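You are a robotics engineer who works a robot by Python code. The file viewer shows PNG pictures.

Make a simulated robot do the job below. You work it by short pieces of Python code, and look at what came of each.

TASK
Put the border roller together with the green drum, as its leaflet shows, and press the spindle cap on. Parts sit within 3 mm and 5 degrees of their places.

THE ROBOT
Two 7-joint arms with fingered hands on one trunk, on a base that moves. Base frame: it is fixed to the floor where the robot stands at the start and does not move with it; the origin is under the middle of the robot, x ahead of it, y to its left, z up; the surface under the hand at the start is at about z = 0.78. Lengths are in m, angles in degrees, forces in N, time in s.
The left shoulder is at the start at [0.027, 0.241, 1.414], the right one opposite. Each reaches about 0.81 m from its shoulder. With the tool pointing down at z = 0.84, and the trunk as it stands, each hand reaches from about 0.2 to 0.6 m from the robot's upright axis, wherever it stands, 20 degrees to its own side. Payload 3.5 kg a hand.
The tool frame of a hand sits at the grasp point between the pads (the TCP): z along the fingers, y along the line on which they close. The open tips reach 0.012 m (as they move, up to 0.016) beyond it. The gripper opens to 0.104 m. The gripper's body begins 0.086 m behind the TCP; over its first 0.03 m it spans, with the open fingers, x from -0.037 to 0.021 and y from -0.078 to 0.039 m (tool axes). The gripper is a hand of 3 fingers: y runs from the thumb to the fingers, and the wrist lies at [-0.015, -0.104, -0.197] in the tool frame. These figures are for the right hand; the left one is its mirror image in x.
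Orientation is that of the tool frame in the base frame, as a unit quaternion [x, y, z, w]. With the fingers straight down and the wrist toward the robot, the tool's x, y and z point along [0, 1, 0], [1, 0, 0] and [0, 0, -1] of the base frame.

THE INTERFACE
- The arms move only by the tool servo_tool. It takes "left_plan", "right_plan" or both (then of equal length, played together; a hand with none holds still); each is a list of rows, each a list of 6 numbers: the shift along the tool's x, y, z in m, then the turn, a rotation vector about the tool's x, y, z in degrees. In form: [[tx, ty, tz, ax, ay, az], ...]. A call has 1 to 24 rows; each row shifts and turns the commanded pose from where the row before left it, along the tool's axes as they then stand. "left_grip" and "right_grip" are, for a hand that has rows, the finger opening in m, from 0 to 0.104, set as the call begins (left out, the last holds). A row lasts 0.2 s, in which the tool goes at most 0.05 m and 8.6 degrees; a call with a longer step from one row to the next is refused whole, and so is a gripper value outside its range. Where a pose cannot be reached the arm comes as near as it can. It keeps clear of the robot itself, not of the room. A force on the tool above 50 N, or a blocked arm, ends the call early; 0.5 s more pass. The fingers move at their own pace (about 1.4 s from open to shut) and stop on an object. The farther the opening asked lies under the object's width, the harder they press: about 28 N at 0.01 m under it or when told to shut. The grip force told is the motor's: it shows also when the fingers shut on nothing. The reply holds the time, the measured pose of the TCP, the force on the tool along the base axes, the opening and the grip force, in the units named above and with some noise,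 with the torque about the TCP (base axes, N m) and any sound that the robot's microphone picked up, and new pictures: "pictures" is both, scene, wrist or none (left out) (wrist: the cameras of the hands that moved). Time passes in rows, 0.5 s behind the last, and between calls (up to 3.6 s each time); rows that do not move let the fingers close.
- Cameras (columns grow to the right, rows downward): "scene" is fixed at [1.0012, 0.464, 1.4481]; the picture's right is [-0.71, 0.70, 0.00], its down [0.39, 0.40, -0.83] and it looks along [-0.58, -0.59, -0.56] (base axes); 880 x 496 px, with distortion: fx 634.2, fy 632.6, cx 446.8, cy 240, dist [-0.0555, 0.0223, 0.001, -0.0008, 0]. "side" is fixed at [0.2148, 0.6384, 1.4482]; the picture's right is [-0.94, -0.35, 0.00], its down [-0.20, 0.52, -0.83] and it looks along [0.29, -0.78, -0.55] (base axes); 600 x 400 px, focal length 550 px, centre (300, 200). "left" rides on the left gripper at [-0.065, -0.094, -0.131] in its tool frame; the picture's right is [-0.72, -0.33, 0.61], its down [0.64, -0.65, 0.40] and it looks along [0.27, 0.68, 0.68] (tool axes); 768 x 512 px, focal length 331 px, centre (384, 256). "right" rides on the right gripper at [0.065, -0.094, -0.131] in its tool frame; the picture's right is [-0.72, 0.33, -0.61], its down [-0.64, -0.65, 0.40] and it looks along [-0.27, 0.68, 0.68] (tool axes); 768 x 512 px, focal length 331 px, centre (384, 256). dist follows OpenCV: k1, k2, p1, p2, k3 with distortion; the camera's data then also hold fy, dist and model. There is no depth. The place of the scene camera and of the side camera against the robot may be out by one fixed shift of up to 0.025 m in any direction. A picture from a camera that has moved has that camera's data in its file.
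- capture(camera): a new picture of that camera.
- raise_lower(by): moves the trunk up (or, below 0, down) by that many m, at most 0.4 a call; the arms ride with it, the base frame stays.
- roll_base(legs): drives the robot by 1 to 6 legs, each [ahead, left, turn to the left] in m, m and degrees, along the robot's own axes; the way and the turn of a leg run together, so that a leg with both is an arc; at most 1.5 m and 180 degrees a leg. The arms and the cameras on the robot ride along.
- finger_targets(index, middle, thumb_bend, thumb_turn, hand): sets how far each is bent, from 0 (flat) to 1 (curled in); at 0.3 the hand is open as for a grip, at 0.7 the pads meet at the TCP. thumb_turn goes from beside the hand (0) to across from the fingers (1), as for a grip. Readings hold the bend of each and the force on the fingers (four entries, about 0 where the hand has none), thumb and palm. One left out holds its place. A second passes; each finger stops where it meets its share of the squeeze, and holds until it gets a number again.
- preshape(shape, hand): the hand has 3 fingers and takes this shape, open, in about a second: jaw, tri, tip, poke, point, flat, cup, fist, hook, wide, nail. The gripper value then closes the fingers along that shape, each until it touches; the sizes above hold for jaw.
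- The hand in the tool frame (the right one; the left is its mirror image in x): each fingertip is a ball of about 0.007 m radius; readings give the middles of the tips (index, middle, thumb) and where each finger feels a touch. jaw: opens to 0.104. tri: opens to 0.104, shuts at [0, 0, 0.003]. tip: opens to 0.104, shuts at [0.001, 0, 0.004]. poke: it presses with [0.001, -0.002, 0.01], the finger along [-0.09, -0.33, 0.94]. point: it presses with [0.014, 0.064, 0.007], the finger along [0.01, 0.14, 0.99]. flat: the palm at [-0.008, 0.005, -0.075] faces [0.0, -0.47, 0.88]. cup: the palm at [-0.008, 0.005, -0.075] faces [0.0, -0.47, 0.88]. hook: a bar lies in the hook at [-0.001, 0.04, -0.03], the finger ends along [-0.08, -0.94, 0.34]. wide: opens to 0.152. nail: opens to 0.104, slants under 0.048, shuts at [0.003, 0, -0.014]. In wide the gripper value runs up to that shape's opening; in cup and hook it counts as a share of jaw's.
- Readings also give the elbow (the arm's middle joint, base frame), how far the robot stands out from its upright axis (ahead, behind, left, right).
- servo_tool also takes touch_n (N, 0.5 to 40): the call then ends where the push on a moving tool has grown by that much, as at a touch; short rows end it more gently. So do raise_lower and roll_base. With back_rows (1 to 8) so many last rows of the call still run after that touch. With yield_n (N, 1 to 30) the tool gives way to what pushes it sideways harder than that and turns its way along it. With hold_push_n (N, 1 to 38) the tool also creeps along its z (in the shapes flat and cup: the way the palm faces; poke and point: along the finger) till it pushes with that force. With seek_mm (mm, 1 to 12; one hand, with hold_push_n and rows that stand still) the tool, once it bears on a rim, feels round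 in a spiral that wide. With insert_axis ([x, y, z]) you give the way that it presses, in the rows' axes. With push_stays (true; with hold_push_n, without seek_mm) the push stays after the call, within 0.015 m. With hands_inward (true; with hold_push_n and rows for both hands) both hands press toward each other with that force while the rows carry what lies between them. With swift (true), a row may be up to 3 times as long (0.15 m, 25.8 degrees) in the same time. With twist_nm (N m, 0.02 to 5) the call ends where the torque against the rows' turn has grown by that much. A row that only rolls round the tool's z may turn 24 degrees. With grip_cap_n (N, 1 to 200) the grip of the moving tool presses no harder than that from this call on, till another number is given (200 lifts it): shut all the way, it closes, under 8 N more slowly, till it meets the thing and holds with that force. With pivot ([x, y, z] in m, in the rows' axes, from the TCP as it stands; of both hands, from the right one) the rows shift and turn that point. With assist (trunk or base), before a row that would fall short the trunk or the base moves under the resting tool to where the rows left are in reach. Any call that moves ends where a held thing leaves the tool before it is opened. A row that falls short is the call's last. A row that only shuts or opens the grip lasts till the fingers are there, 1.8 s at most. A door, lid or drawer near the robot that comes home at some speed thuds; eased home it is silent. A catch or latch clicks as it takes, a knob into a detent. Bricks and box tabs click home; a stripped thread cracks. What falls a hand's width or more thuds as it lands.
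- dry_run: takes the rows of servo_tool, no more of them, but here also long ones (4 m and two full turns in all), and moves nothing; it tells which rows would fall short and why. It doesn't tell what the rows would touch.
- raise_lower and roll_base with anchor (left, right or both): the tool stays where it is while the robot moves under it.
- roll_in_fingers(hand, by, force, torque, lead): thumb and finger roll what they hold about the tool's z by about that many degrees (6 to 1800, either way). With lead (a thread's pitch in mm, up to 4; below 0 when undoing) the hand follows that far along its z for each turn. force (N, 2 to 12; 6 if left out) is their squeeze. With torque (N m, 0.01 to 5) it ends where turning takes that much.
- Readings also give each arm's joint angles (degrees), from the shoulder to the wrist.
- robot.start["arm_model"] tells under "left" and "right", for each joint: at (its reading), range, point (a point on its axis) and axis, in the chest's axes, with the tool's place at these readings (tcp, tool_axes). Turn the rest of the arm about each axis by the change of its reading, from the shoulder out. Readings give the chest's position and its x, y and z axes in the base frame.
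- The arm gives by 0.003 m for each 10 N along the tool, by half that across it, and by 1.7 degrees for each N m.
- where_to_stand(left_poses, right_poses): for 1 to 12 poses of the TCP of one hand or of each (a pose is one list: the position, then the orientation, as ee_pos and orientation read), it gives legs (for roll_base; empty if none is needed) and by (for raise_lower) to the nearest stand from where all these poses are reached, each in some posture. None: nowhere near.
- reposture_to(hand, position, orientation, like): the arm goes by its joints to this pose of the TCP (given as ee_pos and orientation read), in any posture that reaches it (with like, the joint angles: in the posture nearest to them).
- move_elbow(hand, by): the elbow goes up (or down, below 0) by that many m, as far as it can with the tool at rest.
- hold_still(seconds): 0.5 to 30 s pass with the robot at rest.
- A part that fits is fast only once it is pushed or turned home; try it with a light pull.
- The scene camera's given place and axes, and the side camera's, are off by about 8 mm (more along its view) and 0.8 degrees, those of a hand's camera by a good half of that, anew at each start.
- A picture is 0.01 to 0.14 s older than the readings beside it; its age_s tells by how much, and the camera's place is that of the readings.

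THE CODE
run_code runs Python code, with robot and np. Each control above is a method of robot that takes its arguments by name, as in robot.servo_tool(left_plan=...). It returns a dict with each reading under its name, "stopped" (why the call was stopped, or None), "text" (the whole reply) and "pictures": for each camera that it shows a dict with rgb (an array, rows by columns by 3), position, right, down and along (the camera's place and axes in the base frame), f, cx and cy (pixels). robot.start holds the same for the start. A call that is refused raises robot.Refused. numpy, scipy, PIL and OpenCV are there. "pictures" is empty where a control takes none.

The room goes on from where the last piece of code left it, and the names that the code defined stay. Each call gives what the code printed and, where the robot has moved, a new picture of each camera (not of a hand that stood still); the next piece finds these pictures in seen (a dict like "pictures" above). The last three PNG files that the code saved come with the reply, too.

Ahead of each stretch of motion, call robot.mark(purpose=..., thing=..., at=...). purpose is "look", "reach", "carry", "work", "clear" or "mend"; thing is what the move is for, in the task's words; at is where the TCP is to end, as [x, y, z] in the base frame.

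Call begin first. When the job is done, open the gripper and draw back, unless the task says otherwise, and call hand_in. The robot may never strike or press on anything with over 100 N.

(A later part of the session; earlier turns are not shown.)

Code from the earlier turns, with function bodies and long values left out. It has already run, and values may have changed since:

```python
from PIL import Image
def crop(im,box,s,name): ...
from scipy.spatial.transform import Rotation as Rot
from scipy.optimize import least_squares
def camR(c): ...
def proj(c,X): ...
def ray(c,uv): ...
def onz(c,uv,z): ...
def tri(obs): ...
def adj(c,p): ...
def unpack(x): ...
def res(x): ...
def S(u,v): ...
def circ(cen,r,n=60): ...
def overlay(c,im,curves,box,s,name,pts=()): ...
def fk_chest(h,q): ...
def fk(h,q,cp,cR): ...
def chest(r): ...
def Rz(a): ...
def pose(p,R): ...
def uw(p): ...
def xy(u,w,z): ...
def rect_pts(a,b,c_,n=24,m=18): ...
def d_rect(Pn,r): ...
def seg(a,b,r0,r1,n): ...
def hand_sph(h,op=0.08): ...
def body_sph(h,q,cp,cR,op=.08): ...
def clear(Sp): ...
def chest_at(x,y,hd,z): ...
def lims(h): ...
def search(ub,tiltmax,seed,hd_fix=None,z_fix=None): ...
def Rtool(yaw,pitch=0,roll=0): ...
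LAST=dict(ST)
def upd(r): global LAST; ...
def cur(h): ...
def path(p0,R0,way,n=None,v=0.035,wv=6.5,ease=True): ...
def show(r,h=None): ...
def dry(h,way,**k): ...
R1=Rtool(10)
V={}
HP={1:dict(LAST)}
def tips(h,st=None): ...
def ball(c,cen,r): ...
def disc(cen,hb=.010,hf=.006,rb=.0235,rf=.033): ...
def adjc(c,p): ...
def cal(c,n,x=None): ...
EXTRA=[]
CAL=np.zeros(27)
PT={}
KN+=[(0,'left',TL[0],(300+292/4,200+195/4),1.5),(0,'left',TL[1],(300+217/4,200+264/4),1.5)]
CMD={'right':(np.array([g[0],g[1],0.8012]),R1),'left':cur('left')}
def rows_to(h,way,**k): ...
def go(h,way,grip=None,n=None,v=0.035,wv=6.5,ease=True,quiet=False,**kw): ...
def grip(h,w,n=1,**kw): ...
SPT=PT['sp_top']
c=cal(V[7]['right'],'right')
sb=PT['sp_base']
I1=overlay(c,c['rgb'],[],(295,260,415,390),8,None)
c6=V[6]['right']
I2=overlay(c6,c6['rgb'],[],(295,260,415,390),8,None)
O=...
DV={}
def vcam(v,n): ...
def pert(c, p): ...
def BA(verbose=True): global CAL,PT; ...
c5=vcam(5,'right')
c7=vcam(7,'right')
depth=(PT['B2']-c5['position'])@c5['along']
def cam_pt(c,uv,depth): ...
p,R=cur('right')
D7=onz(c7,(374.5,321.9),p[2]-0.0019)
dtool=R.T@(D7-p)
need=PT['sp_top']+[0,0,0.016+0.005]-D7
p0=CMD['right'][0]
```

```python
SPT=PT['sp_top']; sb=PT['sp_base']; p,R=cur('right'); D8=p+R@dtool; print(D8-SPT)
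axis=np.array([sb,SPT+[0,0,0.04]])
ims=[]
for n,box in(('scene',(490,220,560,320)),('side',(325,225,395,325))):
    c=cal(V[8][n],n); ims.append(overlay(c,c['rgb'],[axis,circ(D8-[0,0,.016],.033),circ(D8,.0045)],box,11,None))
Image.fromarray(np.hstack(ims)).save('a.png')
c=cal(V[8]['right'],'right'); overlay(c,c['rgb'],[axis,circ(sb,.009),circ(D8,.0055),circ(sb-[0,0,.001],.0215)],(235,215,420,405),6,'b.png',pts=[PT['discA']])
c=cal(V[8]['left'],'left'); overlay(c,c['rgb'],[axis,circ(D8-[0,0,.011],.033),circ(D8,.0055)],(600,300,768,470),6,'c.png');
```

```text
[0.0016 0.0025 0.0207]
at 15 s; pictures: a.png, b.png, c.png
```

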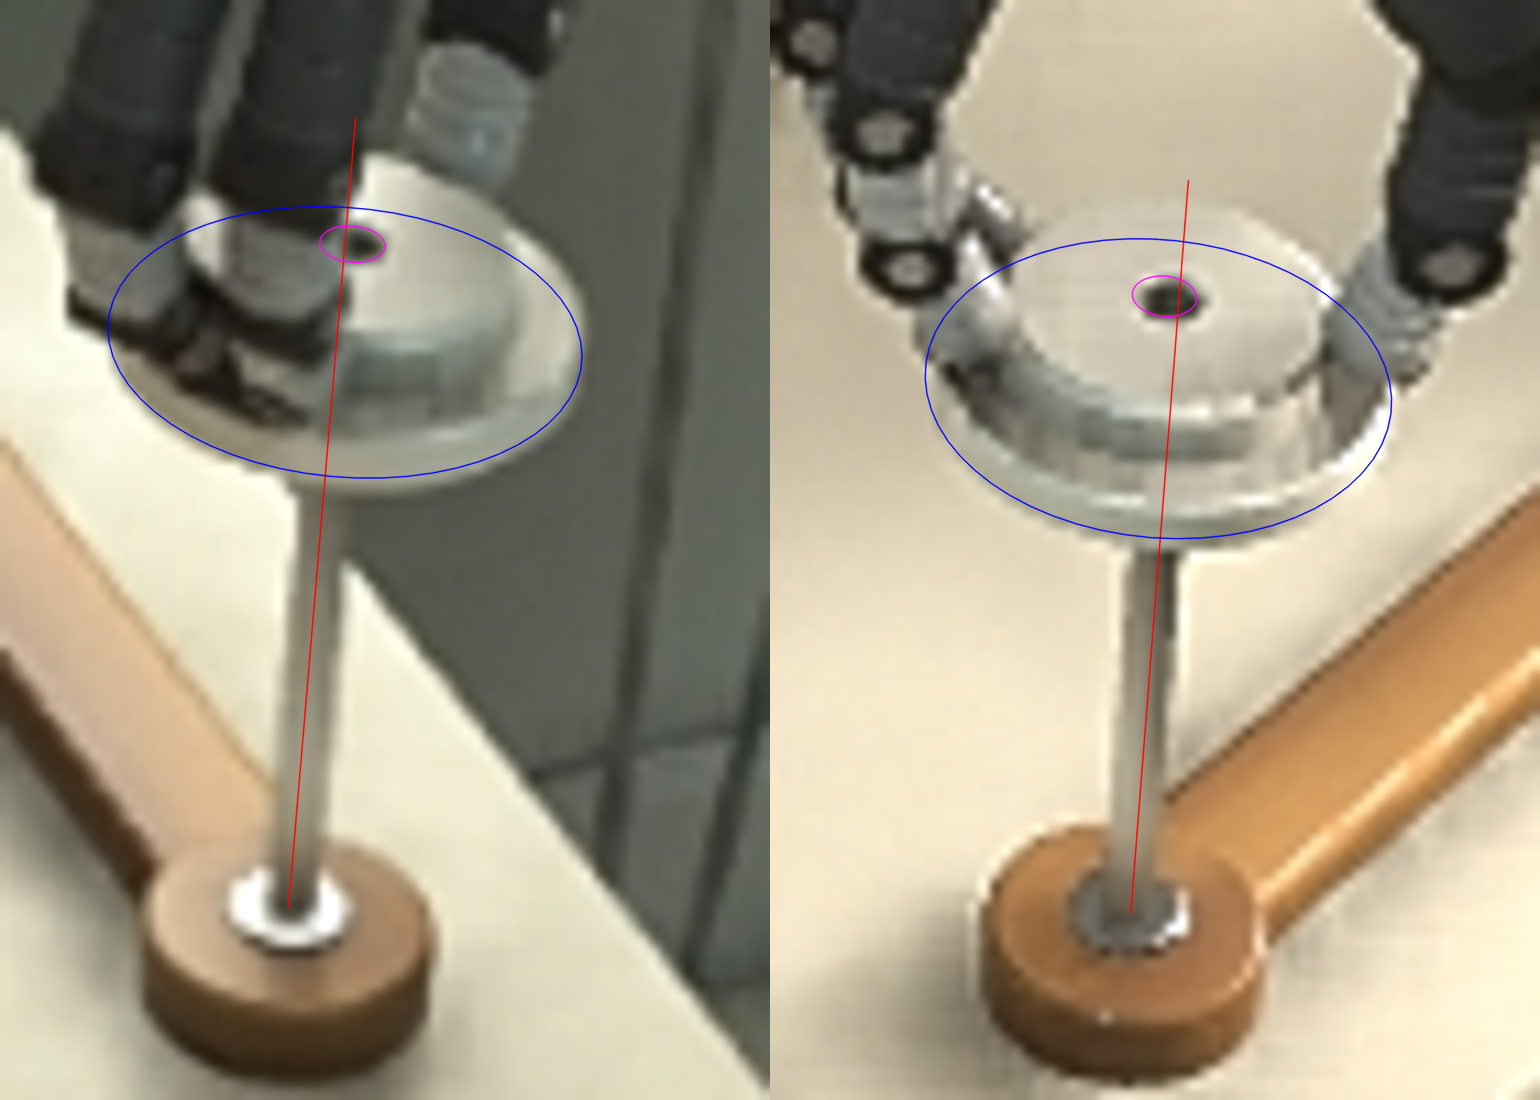

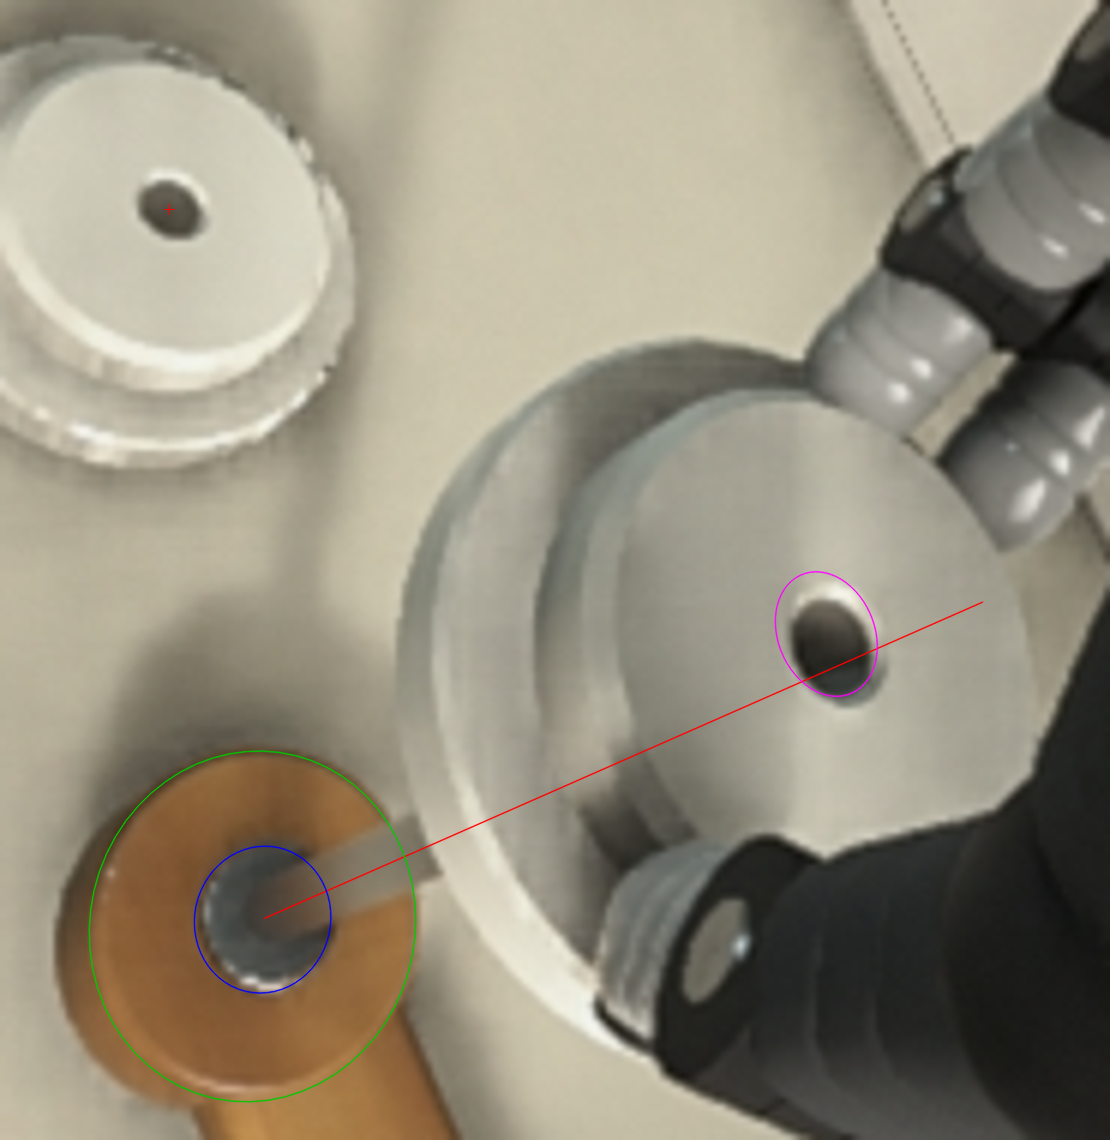

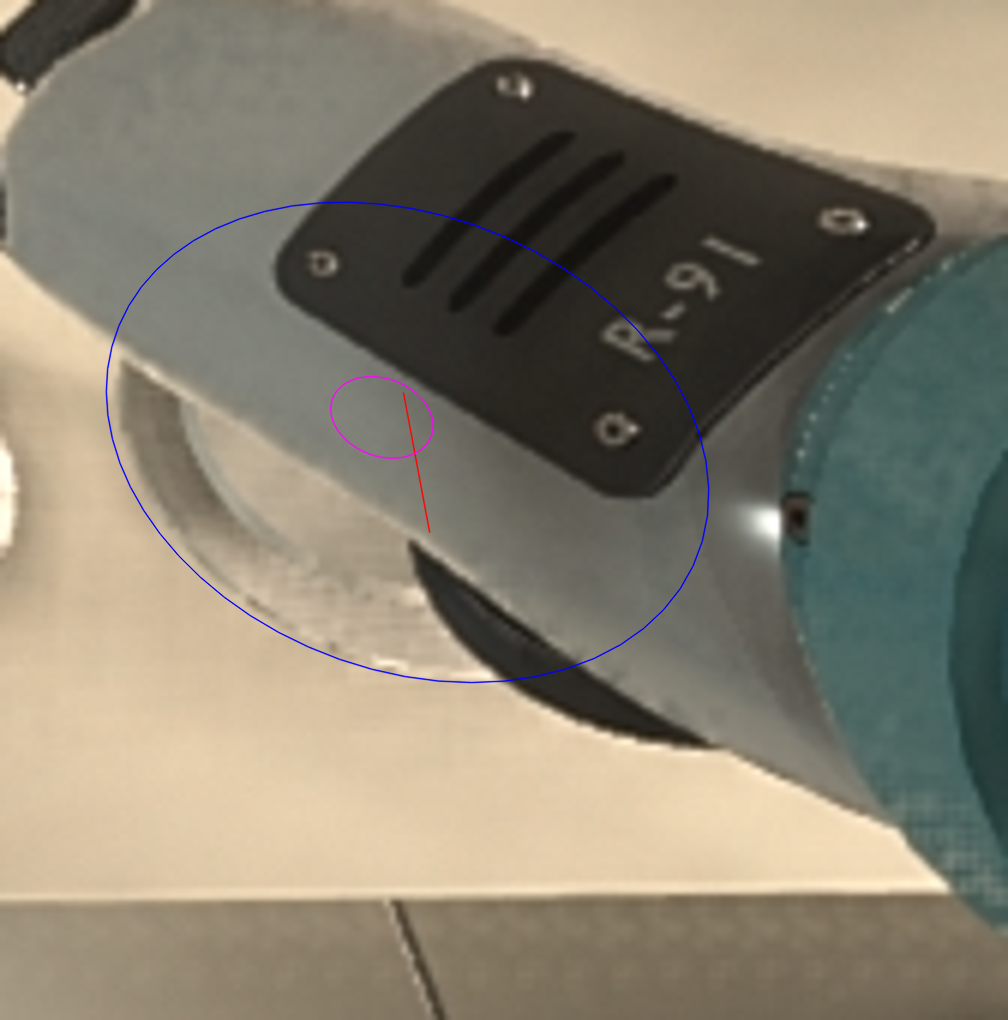

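```python
p0=CMD['right'][0]
r=go('right',[(p0+[-0.0004,-0.0022,-0.003],R1)],n=2)
def snap(i,cams=('right','scene','side','left')):
    V[i]={k:robot.capture(camera=k)['pictures'][k] for k in cams}; HP[i]=dict(LAST)
def chk(i):
    p,R=cur('right'); D8=p+R@dtool; print(D8-SPT); ims=[]
    for n,box in(('scene',(490,220,560,320)),('side',(325,225,395,325))):
        c=cal(V[i][n],n); ims.append(overlay(c,c['rgb'],[axis],box,11,None))
    Image.fromarray(np.hstack(ims)).save('a.png')
    c=cal(V[i]['right'],'right'); overlay(c,c['rgb'],[axis,circ(sb,.009),circ(D8,.0055),circ(sb-[0,0,.001],.0215)],(235,215,420,405),6,'b.png',pts=[PT['discA']])
snap(9,('right','scene','side')); chk(9)
```

```text
t 15.4 stopped None chest [0.0076, 0.0005, 1.4133] base [0.0015, -0.0025, -0.3]
right {'ee_pos': [0.3681, -0.0201, 0.9175], 'orientation': [0.644, 0.765, 0.003, 0.003], 'ft_force': [0.0, 0.4, -0.3], 'torque': [0.03, 0.0, 0.0], 'width': 0.0414, 'gripper_force': 9.9, 'finger forces': [6.3, 2.8, 0.1, 0.0, 8.6, 0.0], 'fingertips': [[0.0065, 0.0279, 0.0044], [-0.011, 0.0275, 0.0043], [-0.0011, -0.0288, 0.0031]], 'joint angles': [6.1, 6.9, -46.9, 97.4, -15.6, -66.3, 41.5], 'elbow': [0.0731, -0.2569, 1.1136]}
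  > right_touch: [[0.0048, 0.0241, 0.0055], [-0.01, 0.0229, 0.0043], [-0.0013, -0.024, 0.0049]]
  > right joints allow a turn about the tool's z of: [20.0, -160.0]
[ 0.0022 -0.0013  0.0186]
at 15 s; pictures: scene, side, a.png, b.png
```

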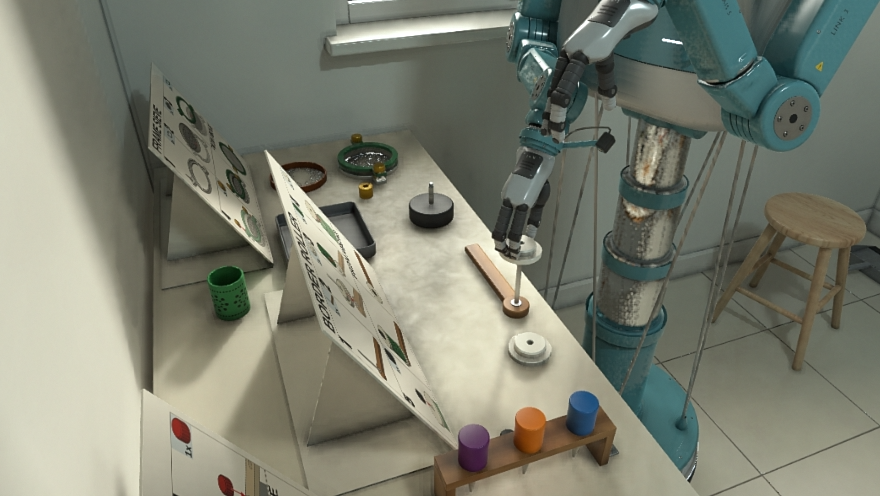

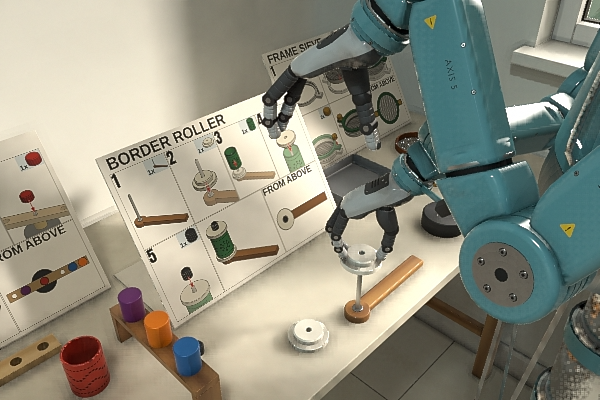

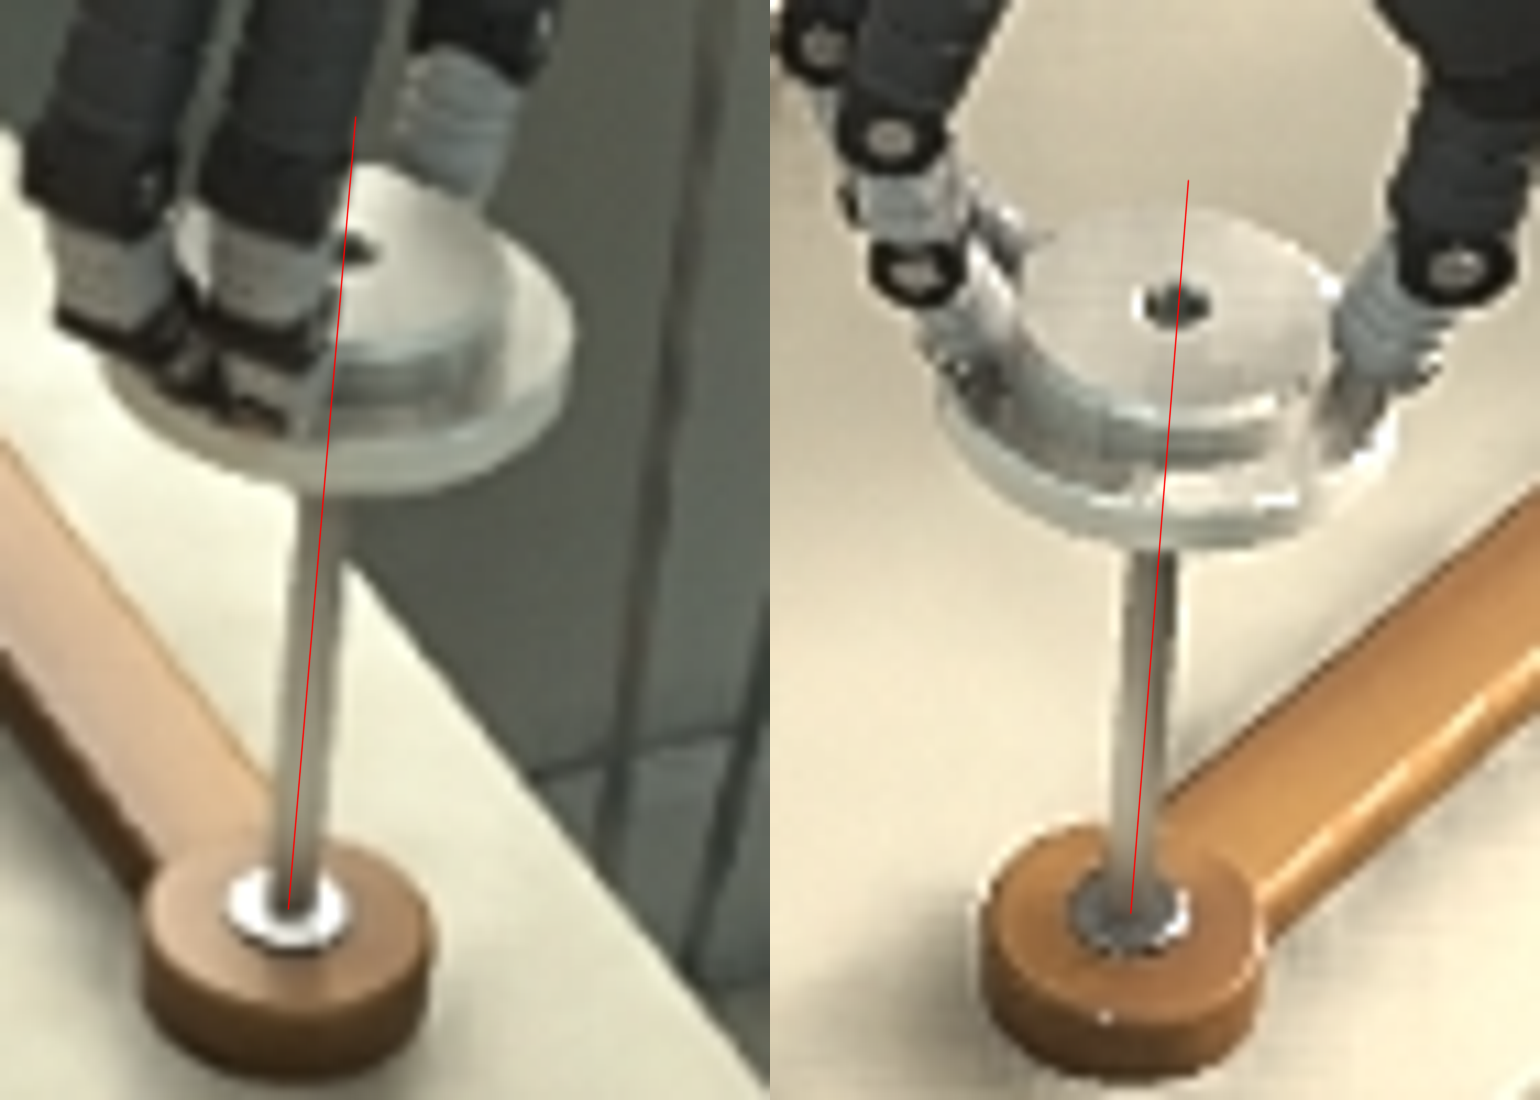

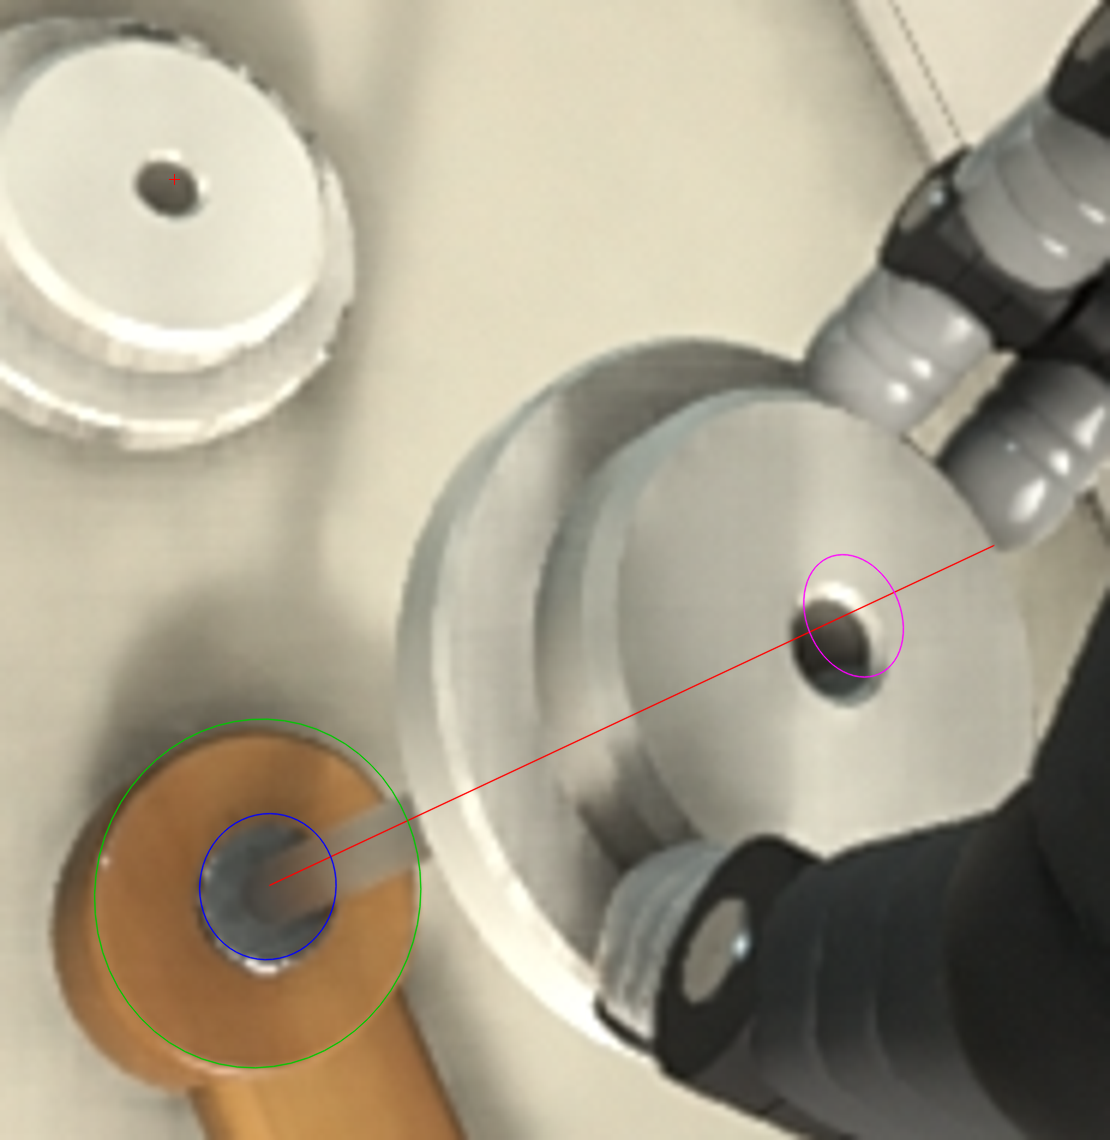

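```python
p0=CMD['right'][0]
r=go('right',[(p0+[0,0,-0.088],R1)],n=18,ease=False,touch_n=3)
```

```text
t 19.4 stopped None chest [0.0072, 0.0005, 1.4138] base [0.0015, -0.0025, -0.3]
right {'ee_pos': [0.3674, -0.0197, 0.8294], 'orientation': [0.644, 0.765, 0.002, 0.003], 'ft_force': [-1.1, -0.1, -0.9], 'torque': [-0.01, 0.01, 0.03], 'width': 0.0422, 'gripper_force': 10.2, 'finger forces': [6.3, 2.9, 0.0, 0.0, 8.4, 0.1], 'fingertips': [[0.006, 0.0285, 0.0041], [-0.011, 0.0275, 0.0043], [0.0, -0.029, 0.0035]], 'joint angles': [7.0, 4.0, -47.7, 76.2, -21.1, -49.1, 49.2], 'elbow': [0.0791, -0.2406, 1.1162]}
  > right_touch: [[0.0052, 0.024, 0.0034], [-0.0083, 0.0229, 0.005], [-0.0007, -0.0247, 0.0056]]
  > right joints allow a turn about the tool's z of: [10.0, -60.0]
at 19 s; pictures: scene, right, side
```

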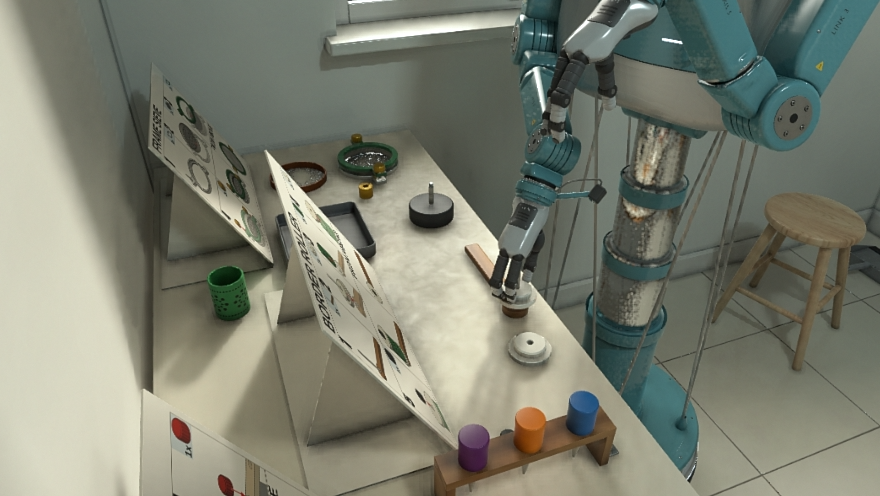

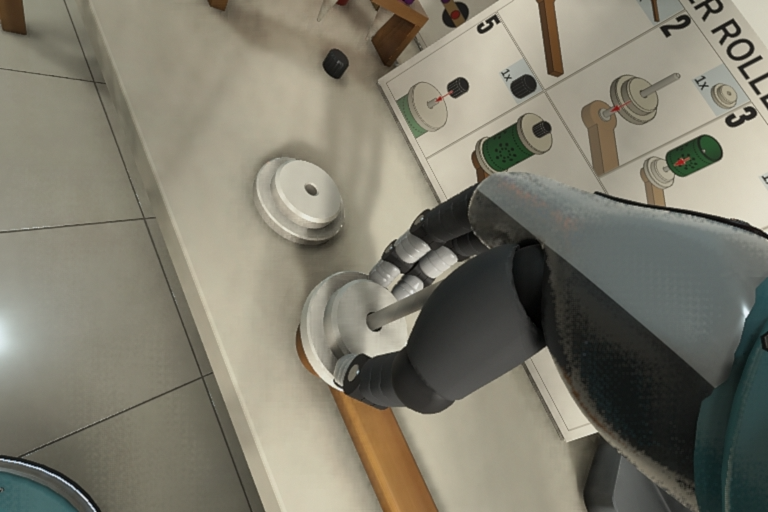

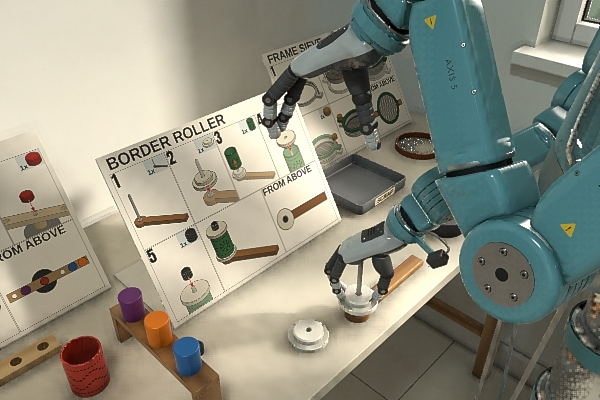

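```python
snap(10,('right','scene','side'))
p0=CMD['right'][0]
r=go('right',[(p0+[0,0,-0.0065],R1)],n=2,ease=False,touch_n=2.5)
robot.mark(purpose='clear',thing='lower end disc',at=[0.366,-0.02,0.93])
r=grip('right',0.075)
```

```text
t 20.3 stopped None chest [0.0072, 0.0005, 1.4138] base [0.0015, -0.0025, -0.3]
right {'ee_pos': [0.3666, -0.0197, 0.822], 'orientation': [0.644, 0.765, 0.002, 0.003], 'ft_force': [-1.2, -0.1, 0.1], 'torque': [0.02, 0.01, -0.02], 'width': 0.0422, 'gripper_force': 9.6, 'finger forces': [6.6, 3.0, 0.1, 0.0, 8.5, 0.0], 'fingertips': [[0.0065, 0.0283, 0.0051], [-0.011, 0.0275, 0.0043], [0.0, -0.029, 0.0035]], 'joint angles': [7.2, 3.5, -47.6, 74.1, -21.7, -47.5, 49.9], 'elbow': [0.078, -0.2393, 1.1141]}
  > right_touch: [[0.0052, 0.0248, 0.0041], [-0.0086, 0.0228, 0.0042], [-0.0006, -0.0239, 0.0052]]
  > right joints allow a turn about the tool's z of: [10.0, -50.0]
t 21.7 stopped None chest [0.0072, 0.0005, 1.4138] base [0.0015, -0.0025, -0.3]
right {'ee_pos': [0.3665, -0.0197, 0.8221], 'orientation': [0.644, 0.765, 0.002, 0.003], 'ft_force': [-0.5, -0.8, 0.7], 'torque': [-0.02, -0.05, -0.02], 'width': 0.0732, 'gripper_force': 0.0, 'finger forces': [0.0, 0.0, 0.0, 0.0, 0.1, 0.0], 'fingertips': [[0.0065, 0.0442, 0.0037], [-0.0109, 0.0439, 0.0037], [-0.0008, -0.0451, 0.0028]], 'joint angles': [7.2, 3.5, -47.6, 74.1, -21.7, -47.6, 49.9], 'elbow': [0.078, -0.2393, 1.1141]}
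  > right joints allow a turn about the tool's z of: [10.0, -50.0]
at 22 s; pictures: scene, right, side
```

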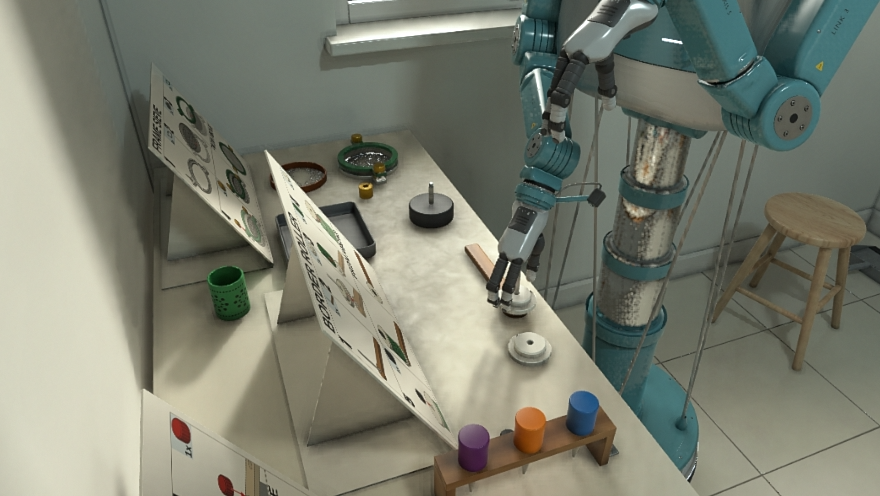

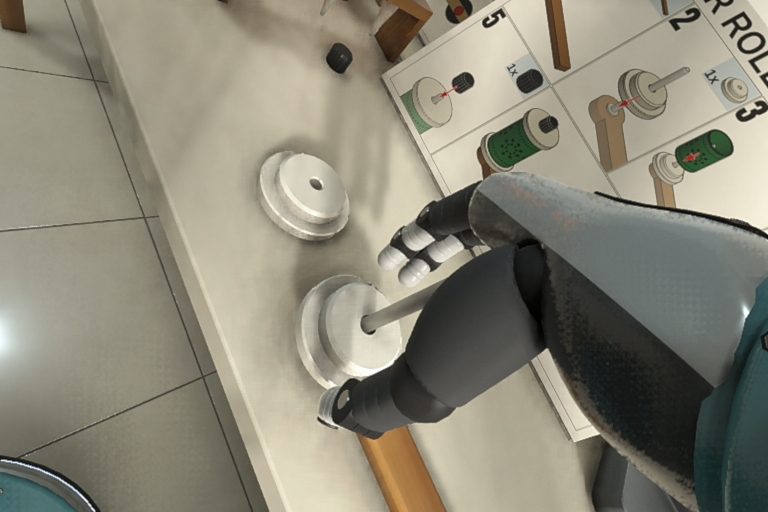

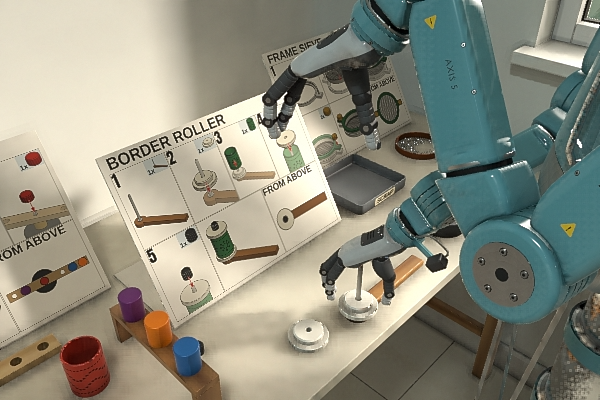

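```python
snap(11,('right','scene','side'))
c=cal(V[0]['scene'],'scene')
d=PT['lf_bl']-PT['lf_br']; Wv=np.array([d[0],d[1],0]);Wv/=np.linalg.norm(Wv); Uv=np.array([Wv[1],-Wv[0],0]); TA=np.degrees(np.arctan2(Uv[1],Uv[0])); print(TA)
for k in('lf_bl','lf_br','lf_tl','cap','purple','blue','sp_top','discA'): print(k,uw(PT[k]))
ZT=0.783
print('TR',uw(onz(c,S(541,400),1.0444)),'base corner',uw(onz(c,S(538,972),ZT)),'strut',uw(onz(c,S(592,1097),ZT)))
print('sieve BL',uw(onz(c,S(572,856),ZT+.003)),'base corner',uw(onz(c,S(130,957),ZT)),'TL',uw(onz(c,S(74,387),1.0444)),'TR',uw(onz(c,S(90,50),1.0444)))
cs=cal(V[0]['side'],'side'); X,e=tri([(c,np.array(S(74,387))),(cs,np.array((261.5,52.5)))]); print('sieve TL tri',uw(X),e)
print('table back',uw(onz(c,S(93,600),ZT)),'front',uw(onz(c,(412,128),ZT)),uw(onz(c,(700,495),ZT)))
for h in(0.065,0.07,0.075): print(h,onz(c,S(383,902),ZT+h),uw(onz(c,S(383,902),ZT+h)))
DR=onz(c,S(383,902),ZT+.07)
overlay(c,c['rgb'],[circ(DR,.028),circ(DR,.025),circ(DR-[0,0,.07],.028)],(190,250,270,330),12,'a.png')
def hand_sph(h,op=0.08):
    y=op/2+.007
    S_=np.vstack([seg([.007,y,.003],[.009,y+.008,-.04],.008,.011,3),seg([.009,y+.008,-.04],[.008,.025,-.09],.011,.013,3),
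      seg([-.011,y,.003],[-.016,y+.008,-.04],.008,.011,3),seg([-.016,y+.008,-.04],[-.016,.025,-.09],.011,.013,3),
      seg([0,-y,.003],[0,-y-.008,-.04],.009,.012,3),seg([0,-y-.008,-.04],[-.005,-.045,-.1],.013,.018,3),
      seg([-.008,.012,-.105],[-.015,-.07,-.155],.027,.036,4),[[-.015,-.104,-.197,.044]],[[.072,-.108,-.146,.022]],[[.03,-.09,-.15,.015]]])
    if h=='left': S_[:,0]*=-1
    return S_
def body_sph(h,q,cp,cR,op=.08):
    p,R,pts,ax=fk(h,q,cp,cR); H=hand_sph(h,op); H=np.c_[p+H[:,:3]@R.T,H[:,3]]
    return np.vstack([H,seg(pts[5],pts[3],.044,.055,8),seg(pts[3],pts[1],.06,.055,6)]),p,R,pts
Sp=body_sph('right',LAST['right_joint angles'],*chest(LAST),op=.075)[0]
c=cal(V[11]['scene'],'scene');I1=overlay(c,c['rgb'],[ball(c,s_[:3],s_[3]) for s_ in Sp[:30]],(460,20,640,320),4,None)
c=cal(V[11]['side'],'side');I2=overlay(c,c['rgb'],[ball(c,s_[:3],s_[3]) for s_ in Sp[:30]],(300,50,520,350),4,None)
Image.fromarray(np.hstack([I1,I2])).save('b.png')
```

```text
-23.384785639027587
lf_bl [0.5347 0.3633 0.7864]
lf_br [ 0.5347 -0.0558  0.7865]
lf_tl [0.6856 0.3632 1.0444]
cap [0.4708 0.3641 0.7911]
purple [0.546  0.4173 0.8896]
blue [0.4064 0.4187 0.8897]
sp_top [0.3436 0.1276 0.897 ]
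discA [0.3676 0.2224 0.7997]
TR [ 0.6824 -0.0618  1.0444] base corner [ 0.7238 -0.062   0.783 ] strut [0.7148 0.0263 0.783 ]
sieve BL [ 0.6978 -0.1369  0.786 ] base corner [ 0.8875 -0.1352  0.783 ] TL [ 0.8468 -0.1389  1.0444] TR [ 0.8422 -0.5594  1.0444]
sieve TL tri [ 0.8459 -0.1302  1.0498] [array([-0.3, -1. ]), array([-0.1,  0.7])]
table back [ 0.902 -0.465  0.783] front [ 0.2727 -0.6148  0.783 ] [0.2898 0.5215 0.783 ]
0.065 [ 0.6961 -0.3487  0.848 ] [ 0.7774 -0.0438  0.848 ]
0.07 [ 0.6987 -0.3421  0.853 ] [ 0.7771 -0.0367  0.853 ]
0.075 [ 0.7012 -0.3354  0.858 ] [ 0.7768 -0.0295  0.858 ]
at 22 s; pictures: a.png, b.png
```

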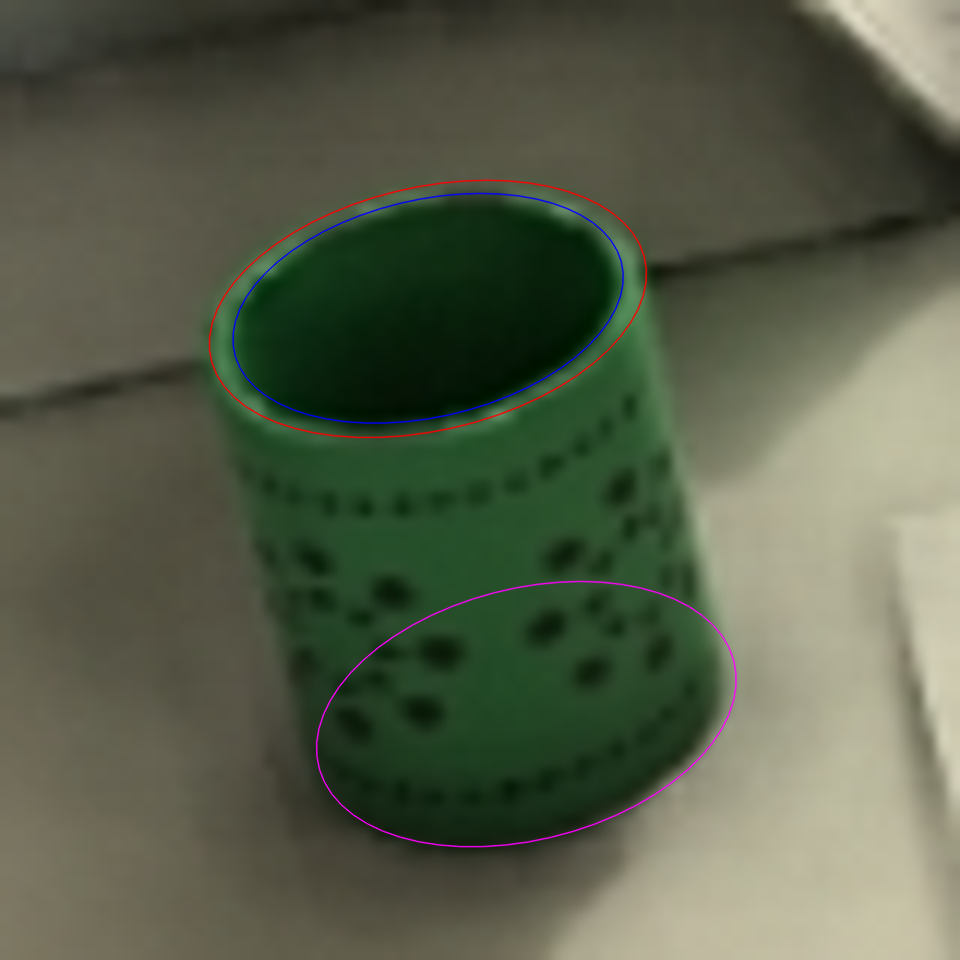

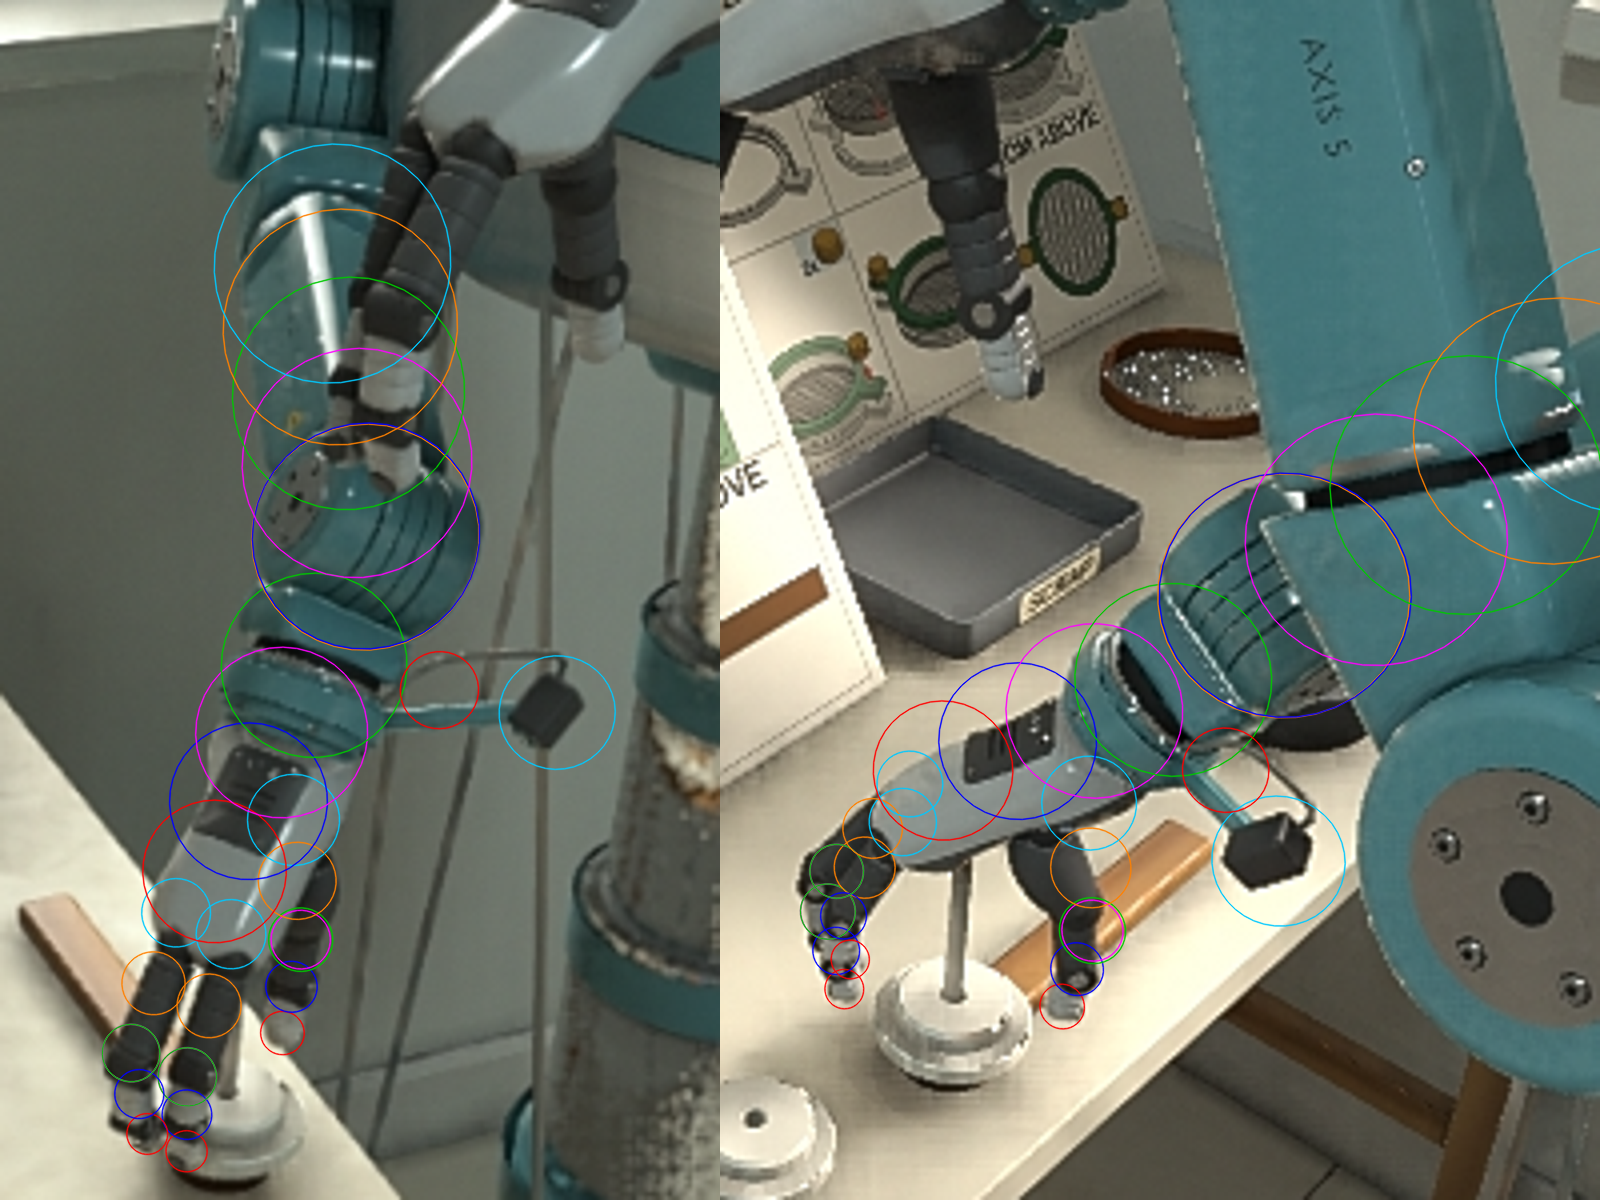

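```python
LEAF=[(xy(.5347,-.060,ZT),xy(.5347,.365,ZT),xy(.685,-.060,1.046)),(xy(.698,-.56,ZT),xy(.698,-.133,ZT),xy(.847,-.56,1.046)),
      (xy(.715,.024,ZT),xy(.715,.028,ZT),xy(.645,.024,.975))]
def clear(Sp):
    Pn=Sp[:,:3]; return np.min([d_rect(Pn,r) for r in LEAF]+[0.915-Pn@Uv],axis=0)-Sp[:,3]
def ik(h,p,R,cp,cR,q0,w=0.002,swivel=None):
    L=lims(h)
    def f(q):
        pp,RR,pts,_=fk(h,q,cp,cR); return np.r_[(pp-p)*100,Rot.from_matrix(R.T@RR).as_rotvec()*20,(q-q0)*w]
    s=least_squares(f,np.clip(q0,L[:,0]+.1,L[:,1]-.1),bounds=(L[:,0],L[:,1]),max_nfev=60); return s.x,np.linalg.norm(s.fun[:6])
G=DR-[0,0,.016]
H=hand_sph('right',.075)
for pitch in(0,6):
  for roll in(-20,-15,-10,-5,0):
    out=[]
    for yaw in range(35,81,5):
        R=Rtool(yaw,pitch,roll); Sp=np.c_[G+H[:,:3]@R.T,H[:,3]]; D=clear(Sp); out.append('%4d/%2d'%(D.min()*1000,D.argmin()))
    print('%4d %4d'%(pitch,roll),*out)
print(list(range(35,81,5)))
RG=Rtool(57,0,-13)
for ub,wb,hd,z in[(.05,-.12,15,1.29),(.05,-.12,20,1.29),(.05,-.08,20,1.27),(.06,-.10,20,1.30),(.06,-.15,20,1.30),(.06,-.15,10,1.28),(.06,-.05,20,1.26)]:
    b=xy(ub,wb,0); cp,cR=chest_at(b[0],b[1],hd,z); o=[]
    for q0 in([45,25,0,35,55,-50,-55],[50,15,-50,35,90,-45,-55],[40,30,30,35,20,-55,-55]):
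        q,e=ik('right',G,RG,cp,cR,np.array(q0,float)); D=clear(body_sph('right',q,cp,cR,.075)[0]); o.append((q.round(),round(e,2),round(D[25:].min(),3)))
    print(ub,wb,hd,z,b.round(3),o[0],o[1][1:],o[2][1:])
```

```text
0  -20  -11/23    0/23   11/22   20/22   28/22   33/15   32/15   30/21   24/21   18/21
   0  -15   -8/23    3/23   15/23   27/23   34/15   33/15   27/21   21/21   16/21   10/21
   0  -10   -3/23    8/23   20/23   31/23   28/21   23/21   17/21   12/21    7/21    3/21
   0   -5    2/23   14/23   25/23   22/21   17/21   12/21    7/21    3/21    0/22   -7/22
   0    0   10/23   20/21   15/21   10/21    5/21    1/21   -1/21   -7/22  -15/22  -22/22
   6  -20  -22/22  -14/22   -6/22    1/22    9/22   17/22   25/22   33/22   36/15   31/21
   6  -15  -17/23   -8/23    3/23   12/22   20/22   28/22   35/22   33/21   29/21   25/21
   6  -10  -15/23   -4/23    6/23   18/23   29/23   33/21   29/21   26/21   22/21   16/22
   6   -5   -9/23    1/23   11/23   22/23   27/21   24/21   21/21   15/22    9/22    3/22
   6    0   -1/23    8/23   18/23   19/21   17/21   12/22    6/22    0/22   -4/22   -8/22
[35, 40, 45, 50, 55, 60, 65, 70, 75, 80]
0.05 -0.12 15 1.29 [-0.002 -0.13   0.   ] (array([ 58.,  20.,  -8.,  11.,  56., -45., -86.]), np.float64(0.76), np.float64(0.041)) (np.float64(0.76), np.float64(0.041)) (np.float64(0.76), np.float64(0.041))
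0.05 -0.12 20 1.29 [-0.002 -0.13   0.   ] (array([ 47.,  26.,  -5.,  29.,  55., -51., -78.]), np.float64(0.0), np.float64(0.043)) (np.float64(0.0), np.float64(0.044)) (np.float64(0.0), np.float64(0.039))
0.05 -0.08 20 1.27 [ 0.014 -0.093  0.   ] (array([ 38.,  32.,  -3.,  44.,  56., -57., -72.]), np.float64(0.0), np.float64(0.043)) (np.float64(0.0), np.float64(0.044)) (np.float64(0.0), np.float64(0.038))
0.06 -0.1 20 1.3 [ 0.015 -0.116  0.   ] (array([ 40.,  28.,  -4.,  38.,  56., -52., -75.]), np.float64(0.0), np.float64(0.043)) (np.float64(0.0), np.float64(0.044)) (np.float64(0.0), np.float64(0.039))
0.06 -0.15 20 1.3 [-0.004 -0.161  0.   ] (array([ 51.,  22.,  -5.,  22.,  53., -47., -79.]), np.float64(0.0), np.float64(0.043)) (np.float64(0.0), np.float64(0.044)) (np.float64(0.0), np.float64(0.041))
0.06 -0.15 10 1.28 [-0.004 -0.161  0.   ] (array([ 61.,  12., -18.,  11.,  58., -41., -81.]), np.float64(1.85), np.float64(0.039)) (np.float64(1.85), np.float64(0.039)) (np.float64(1.85), np.float64(0.039))
0.06 -0.05 20 1.26 [ 0.035 -0.07   0.   ] (array([ 30.,  36.,  -1.,  55.,  59., -60., -68.]), np.float64(0.0), np.float64(0.044)) (np.float64(0.0), np.float64(0.044)) (np.float64(0.0), np.float64(0.037))
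at 22 s; pictures: none, as the robot has not moved
```

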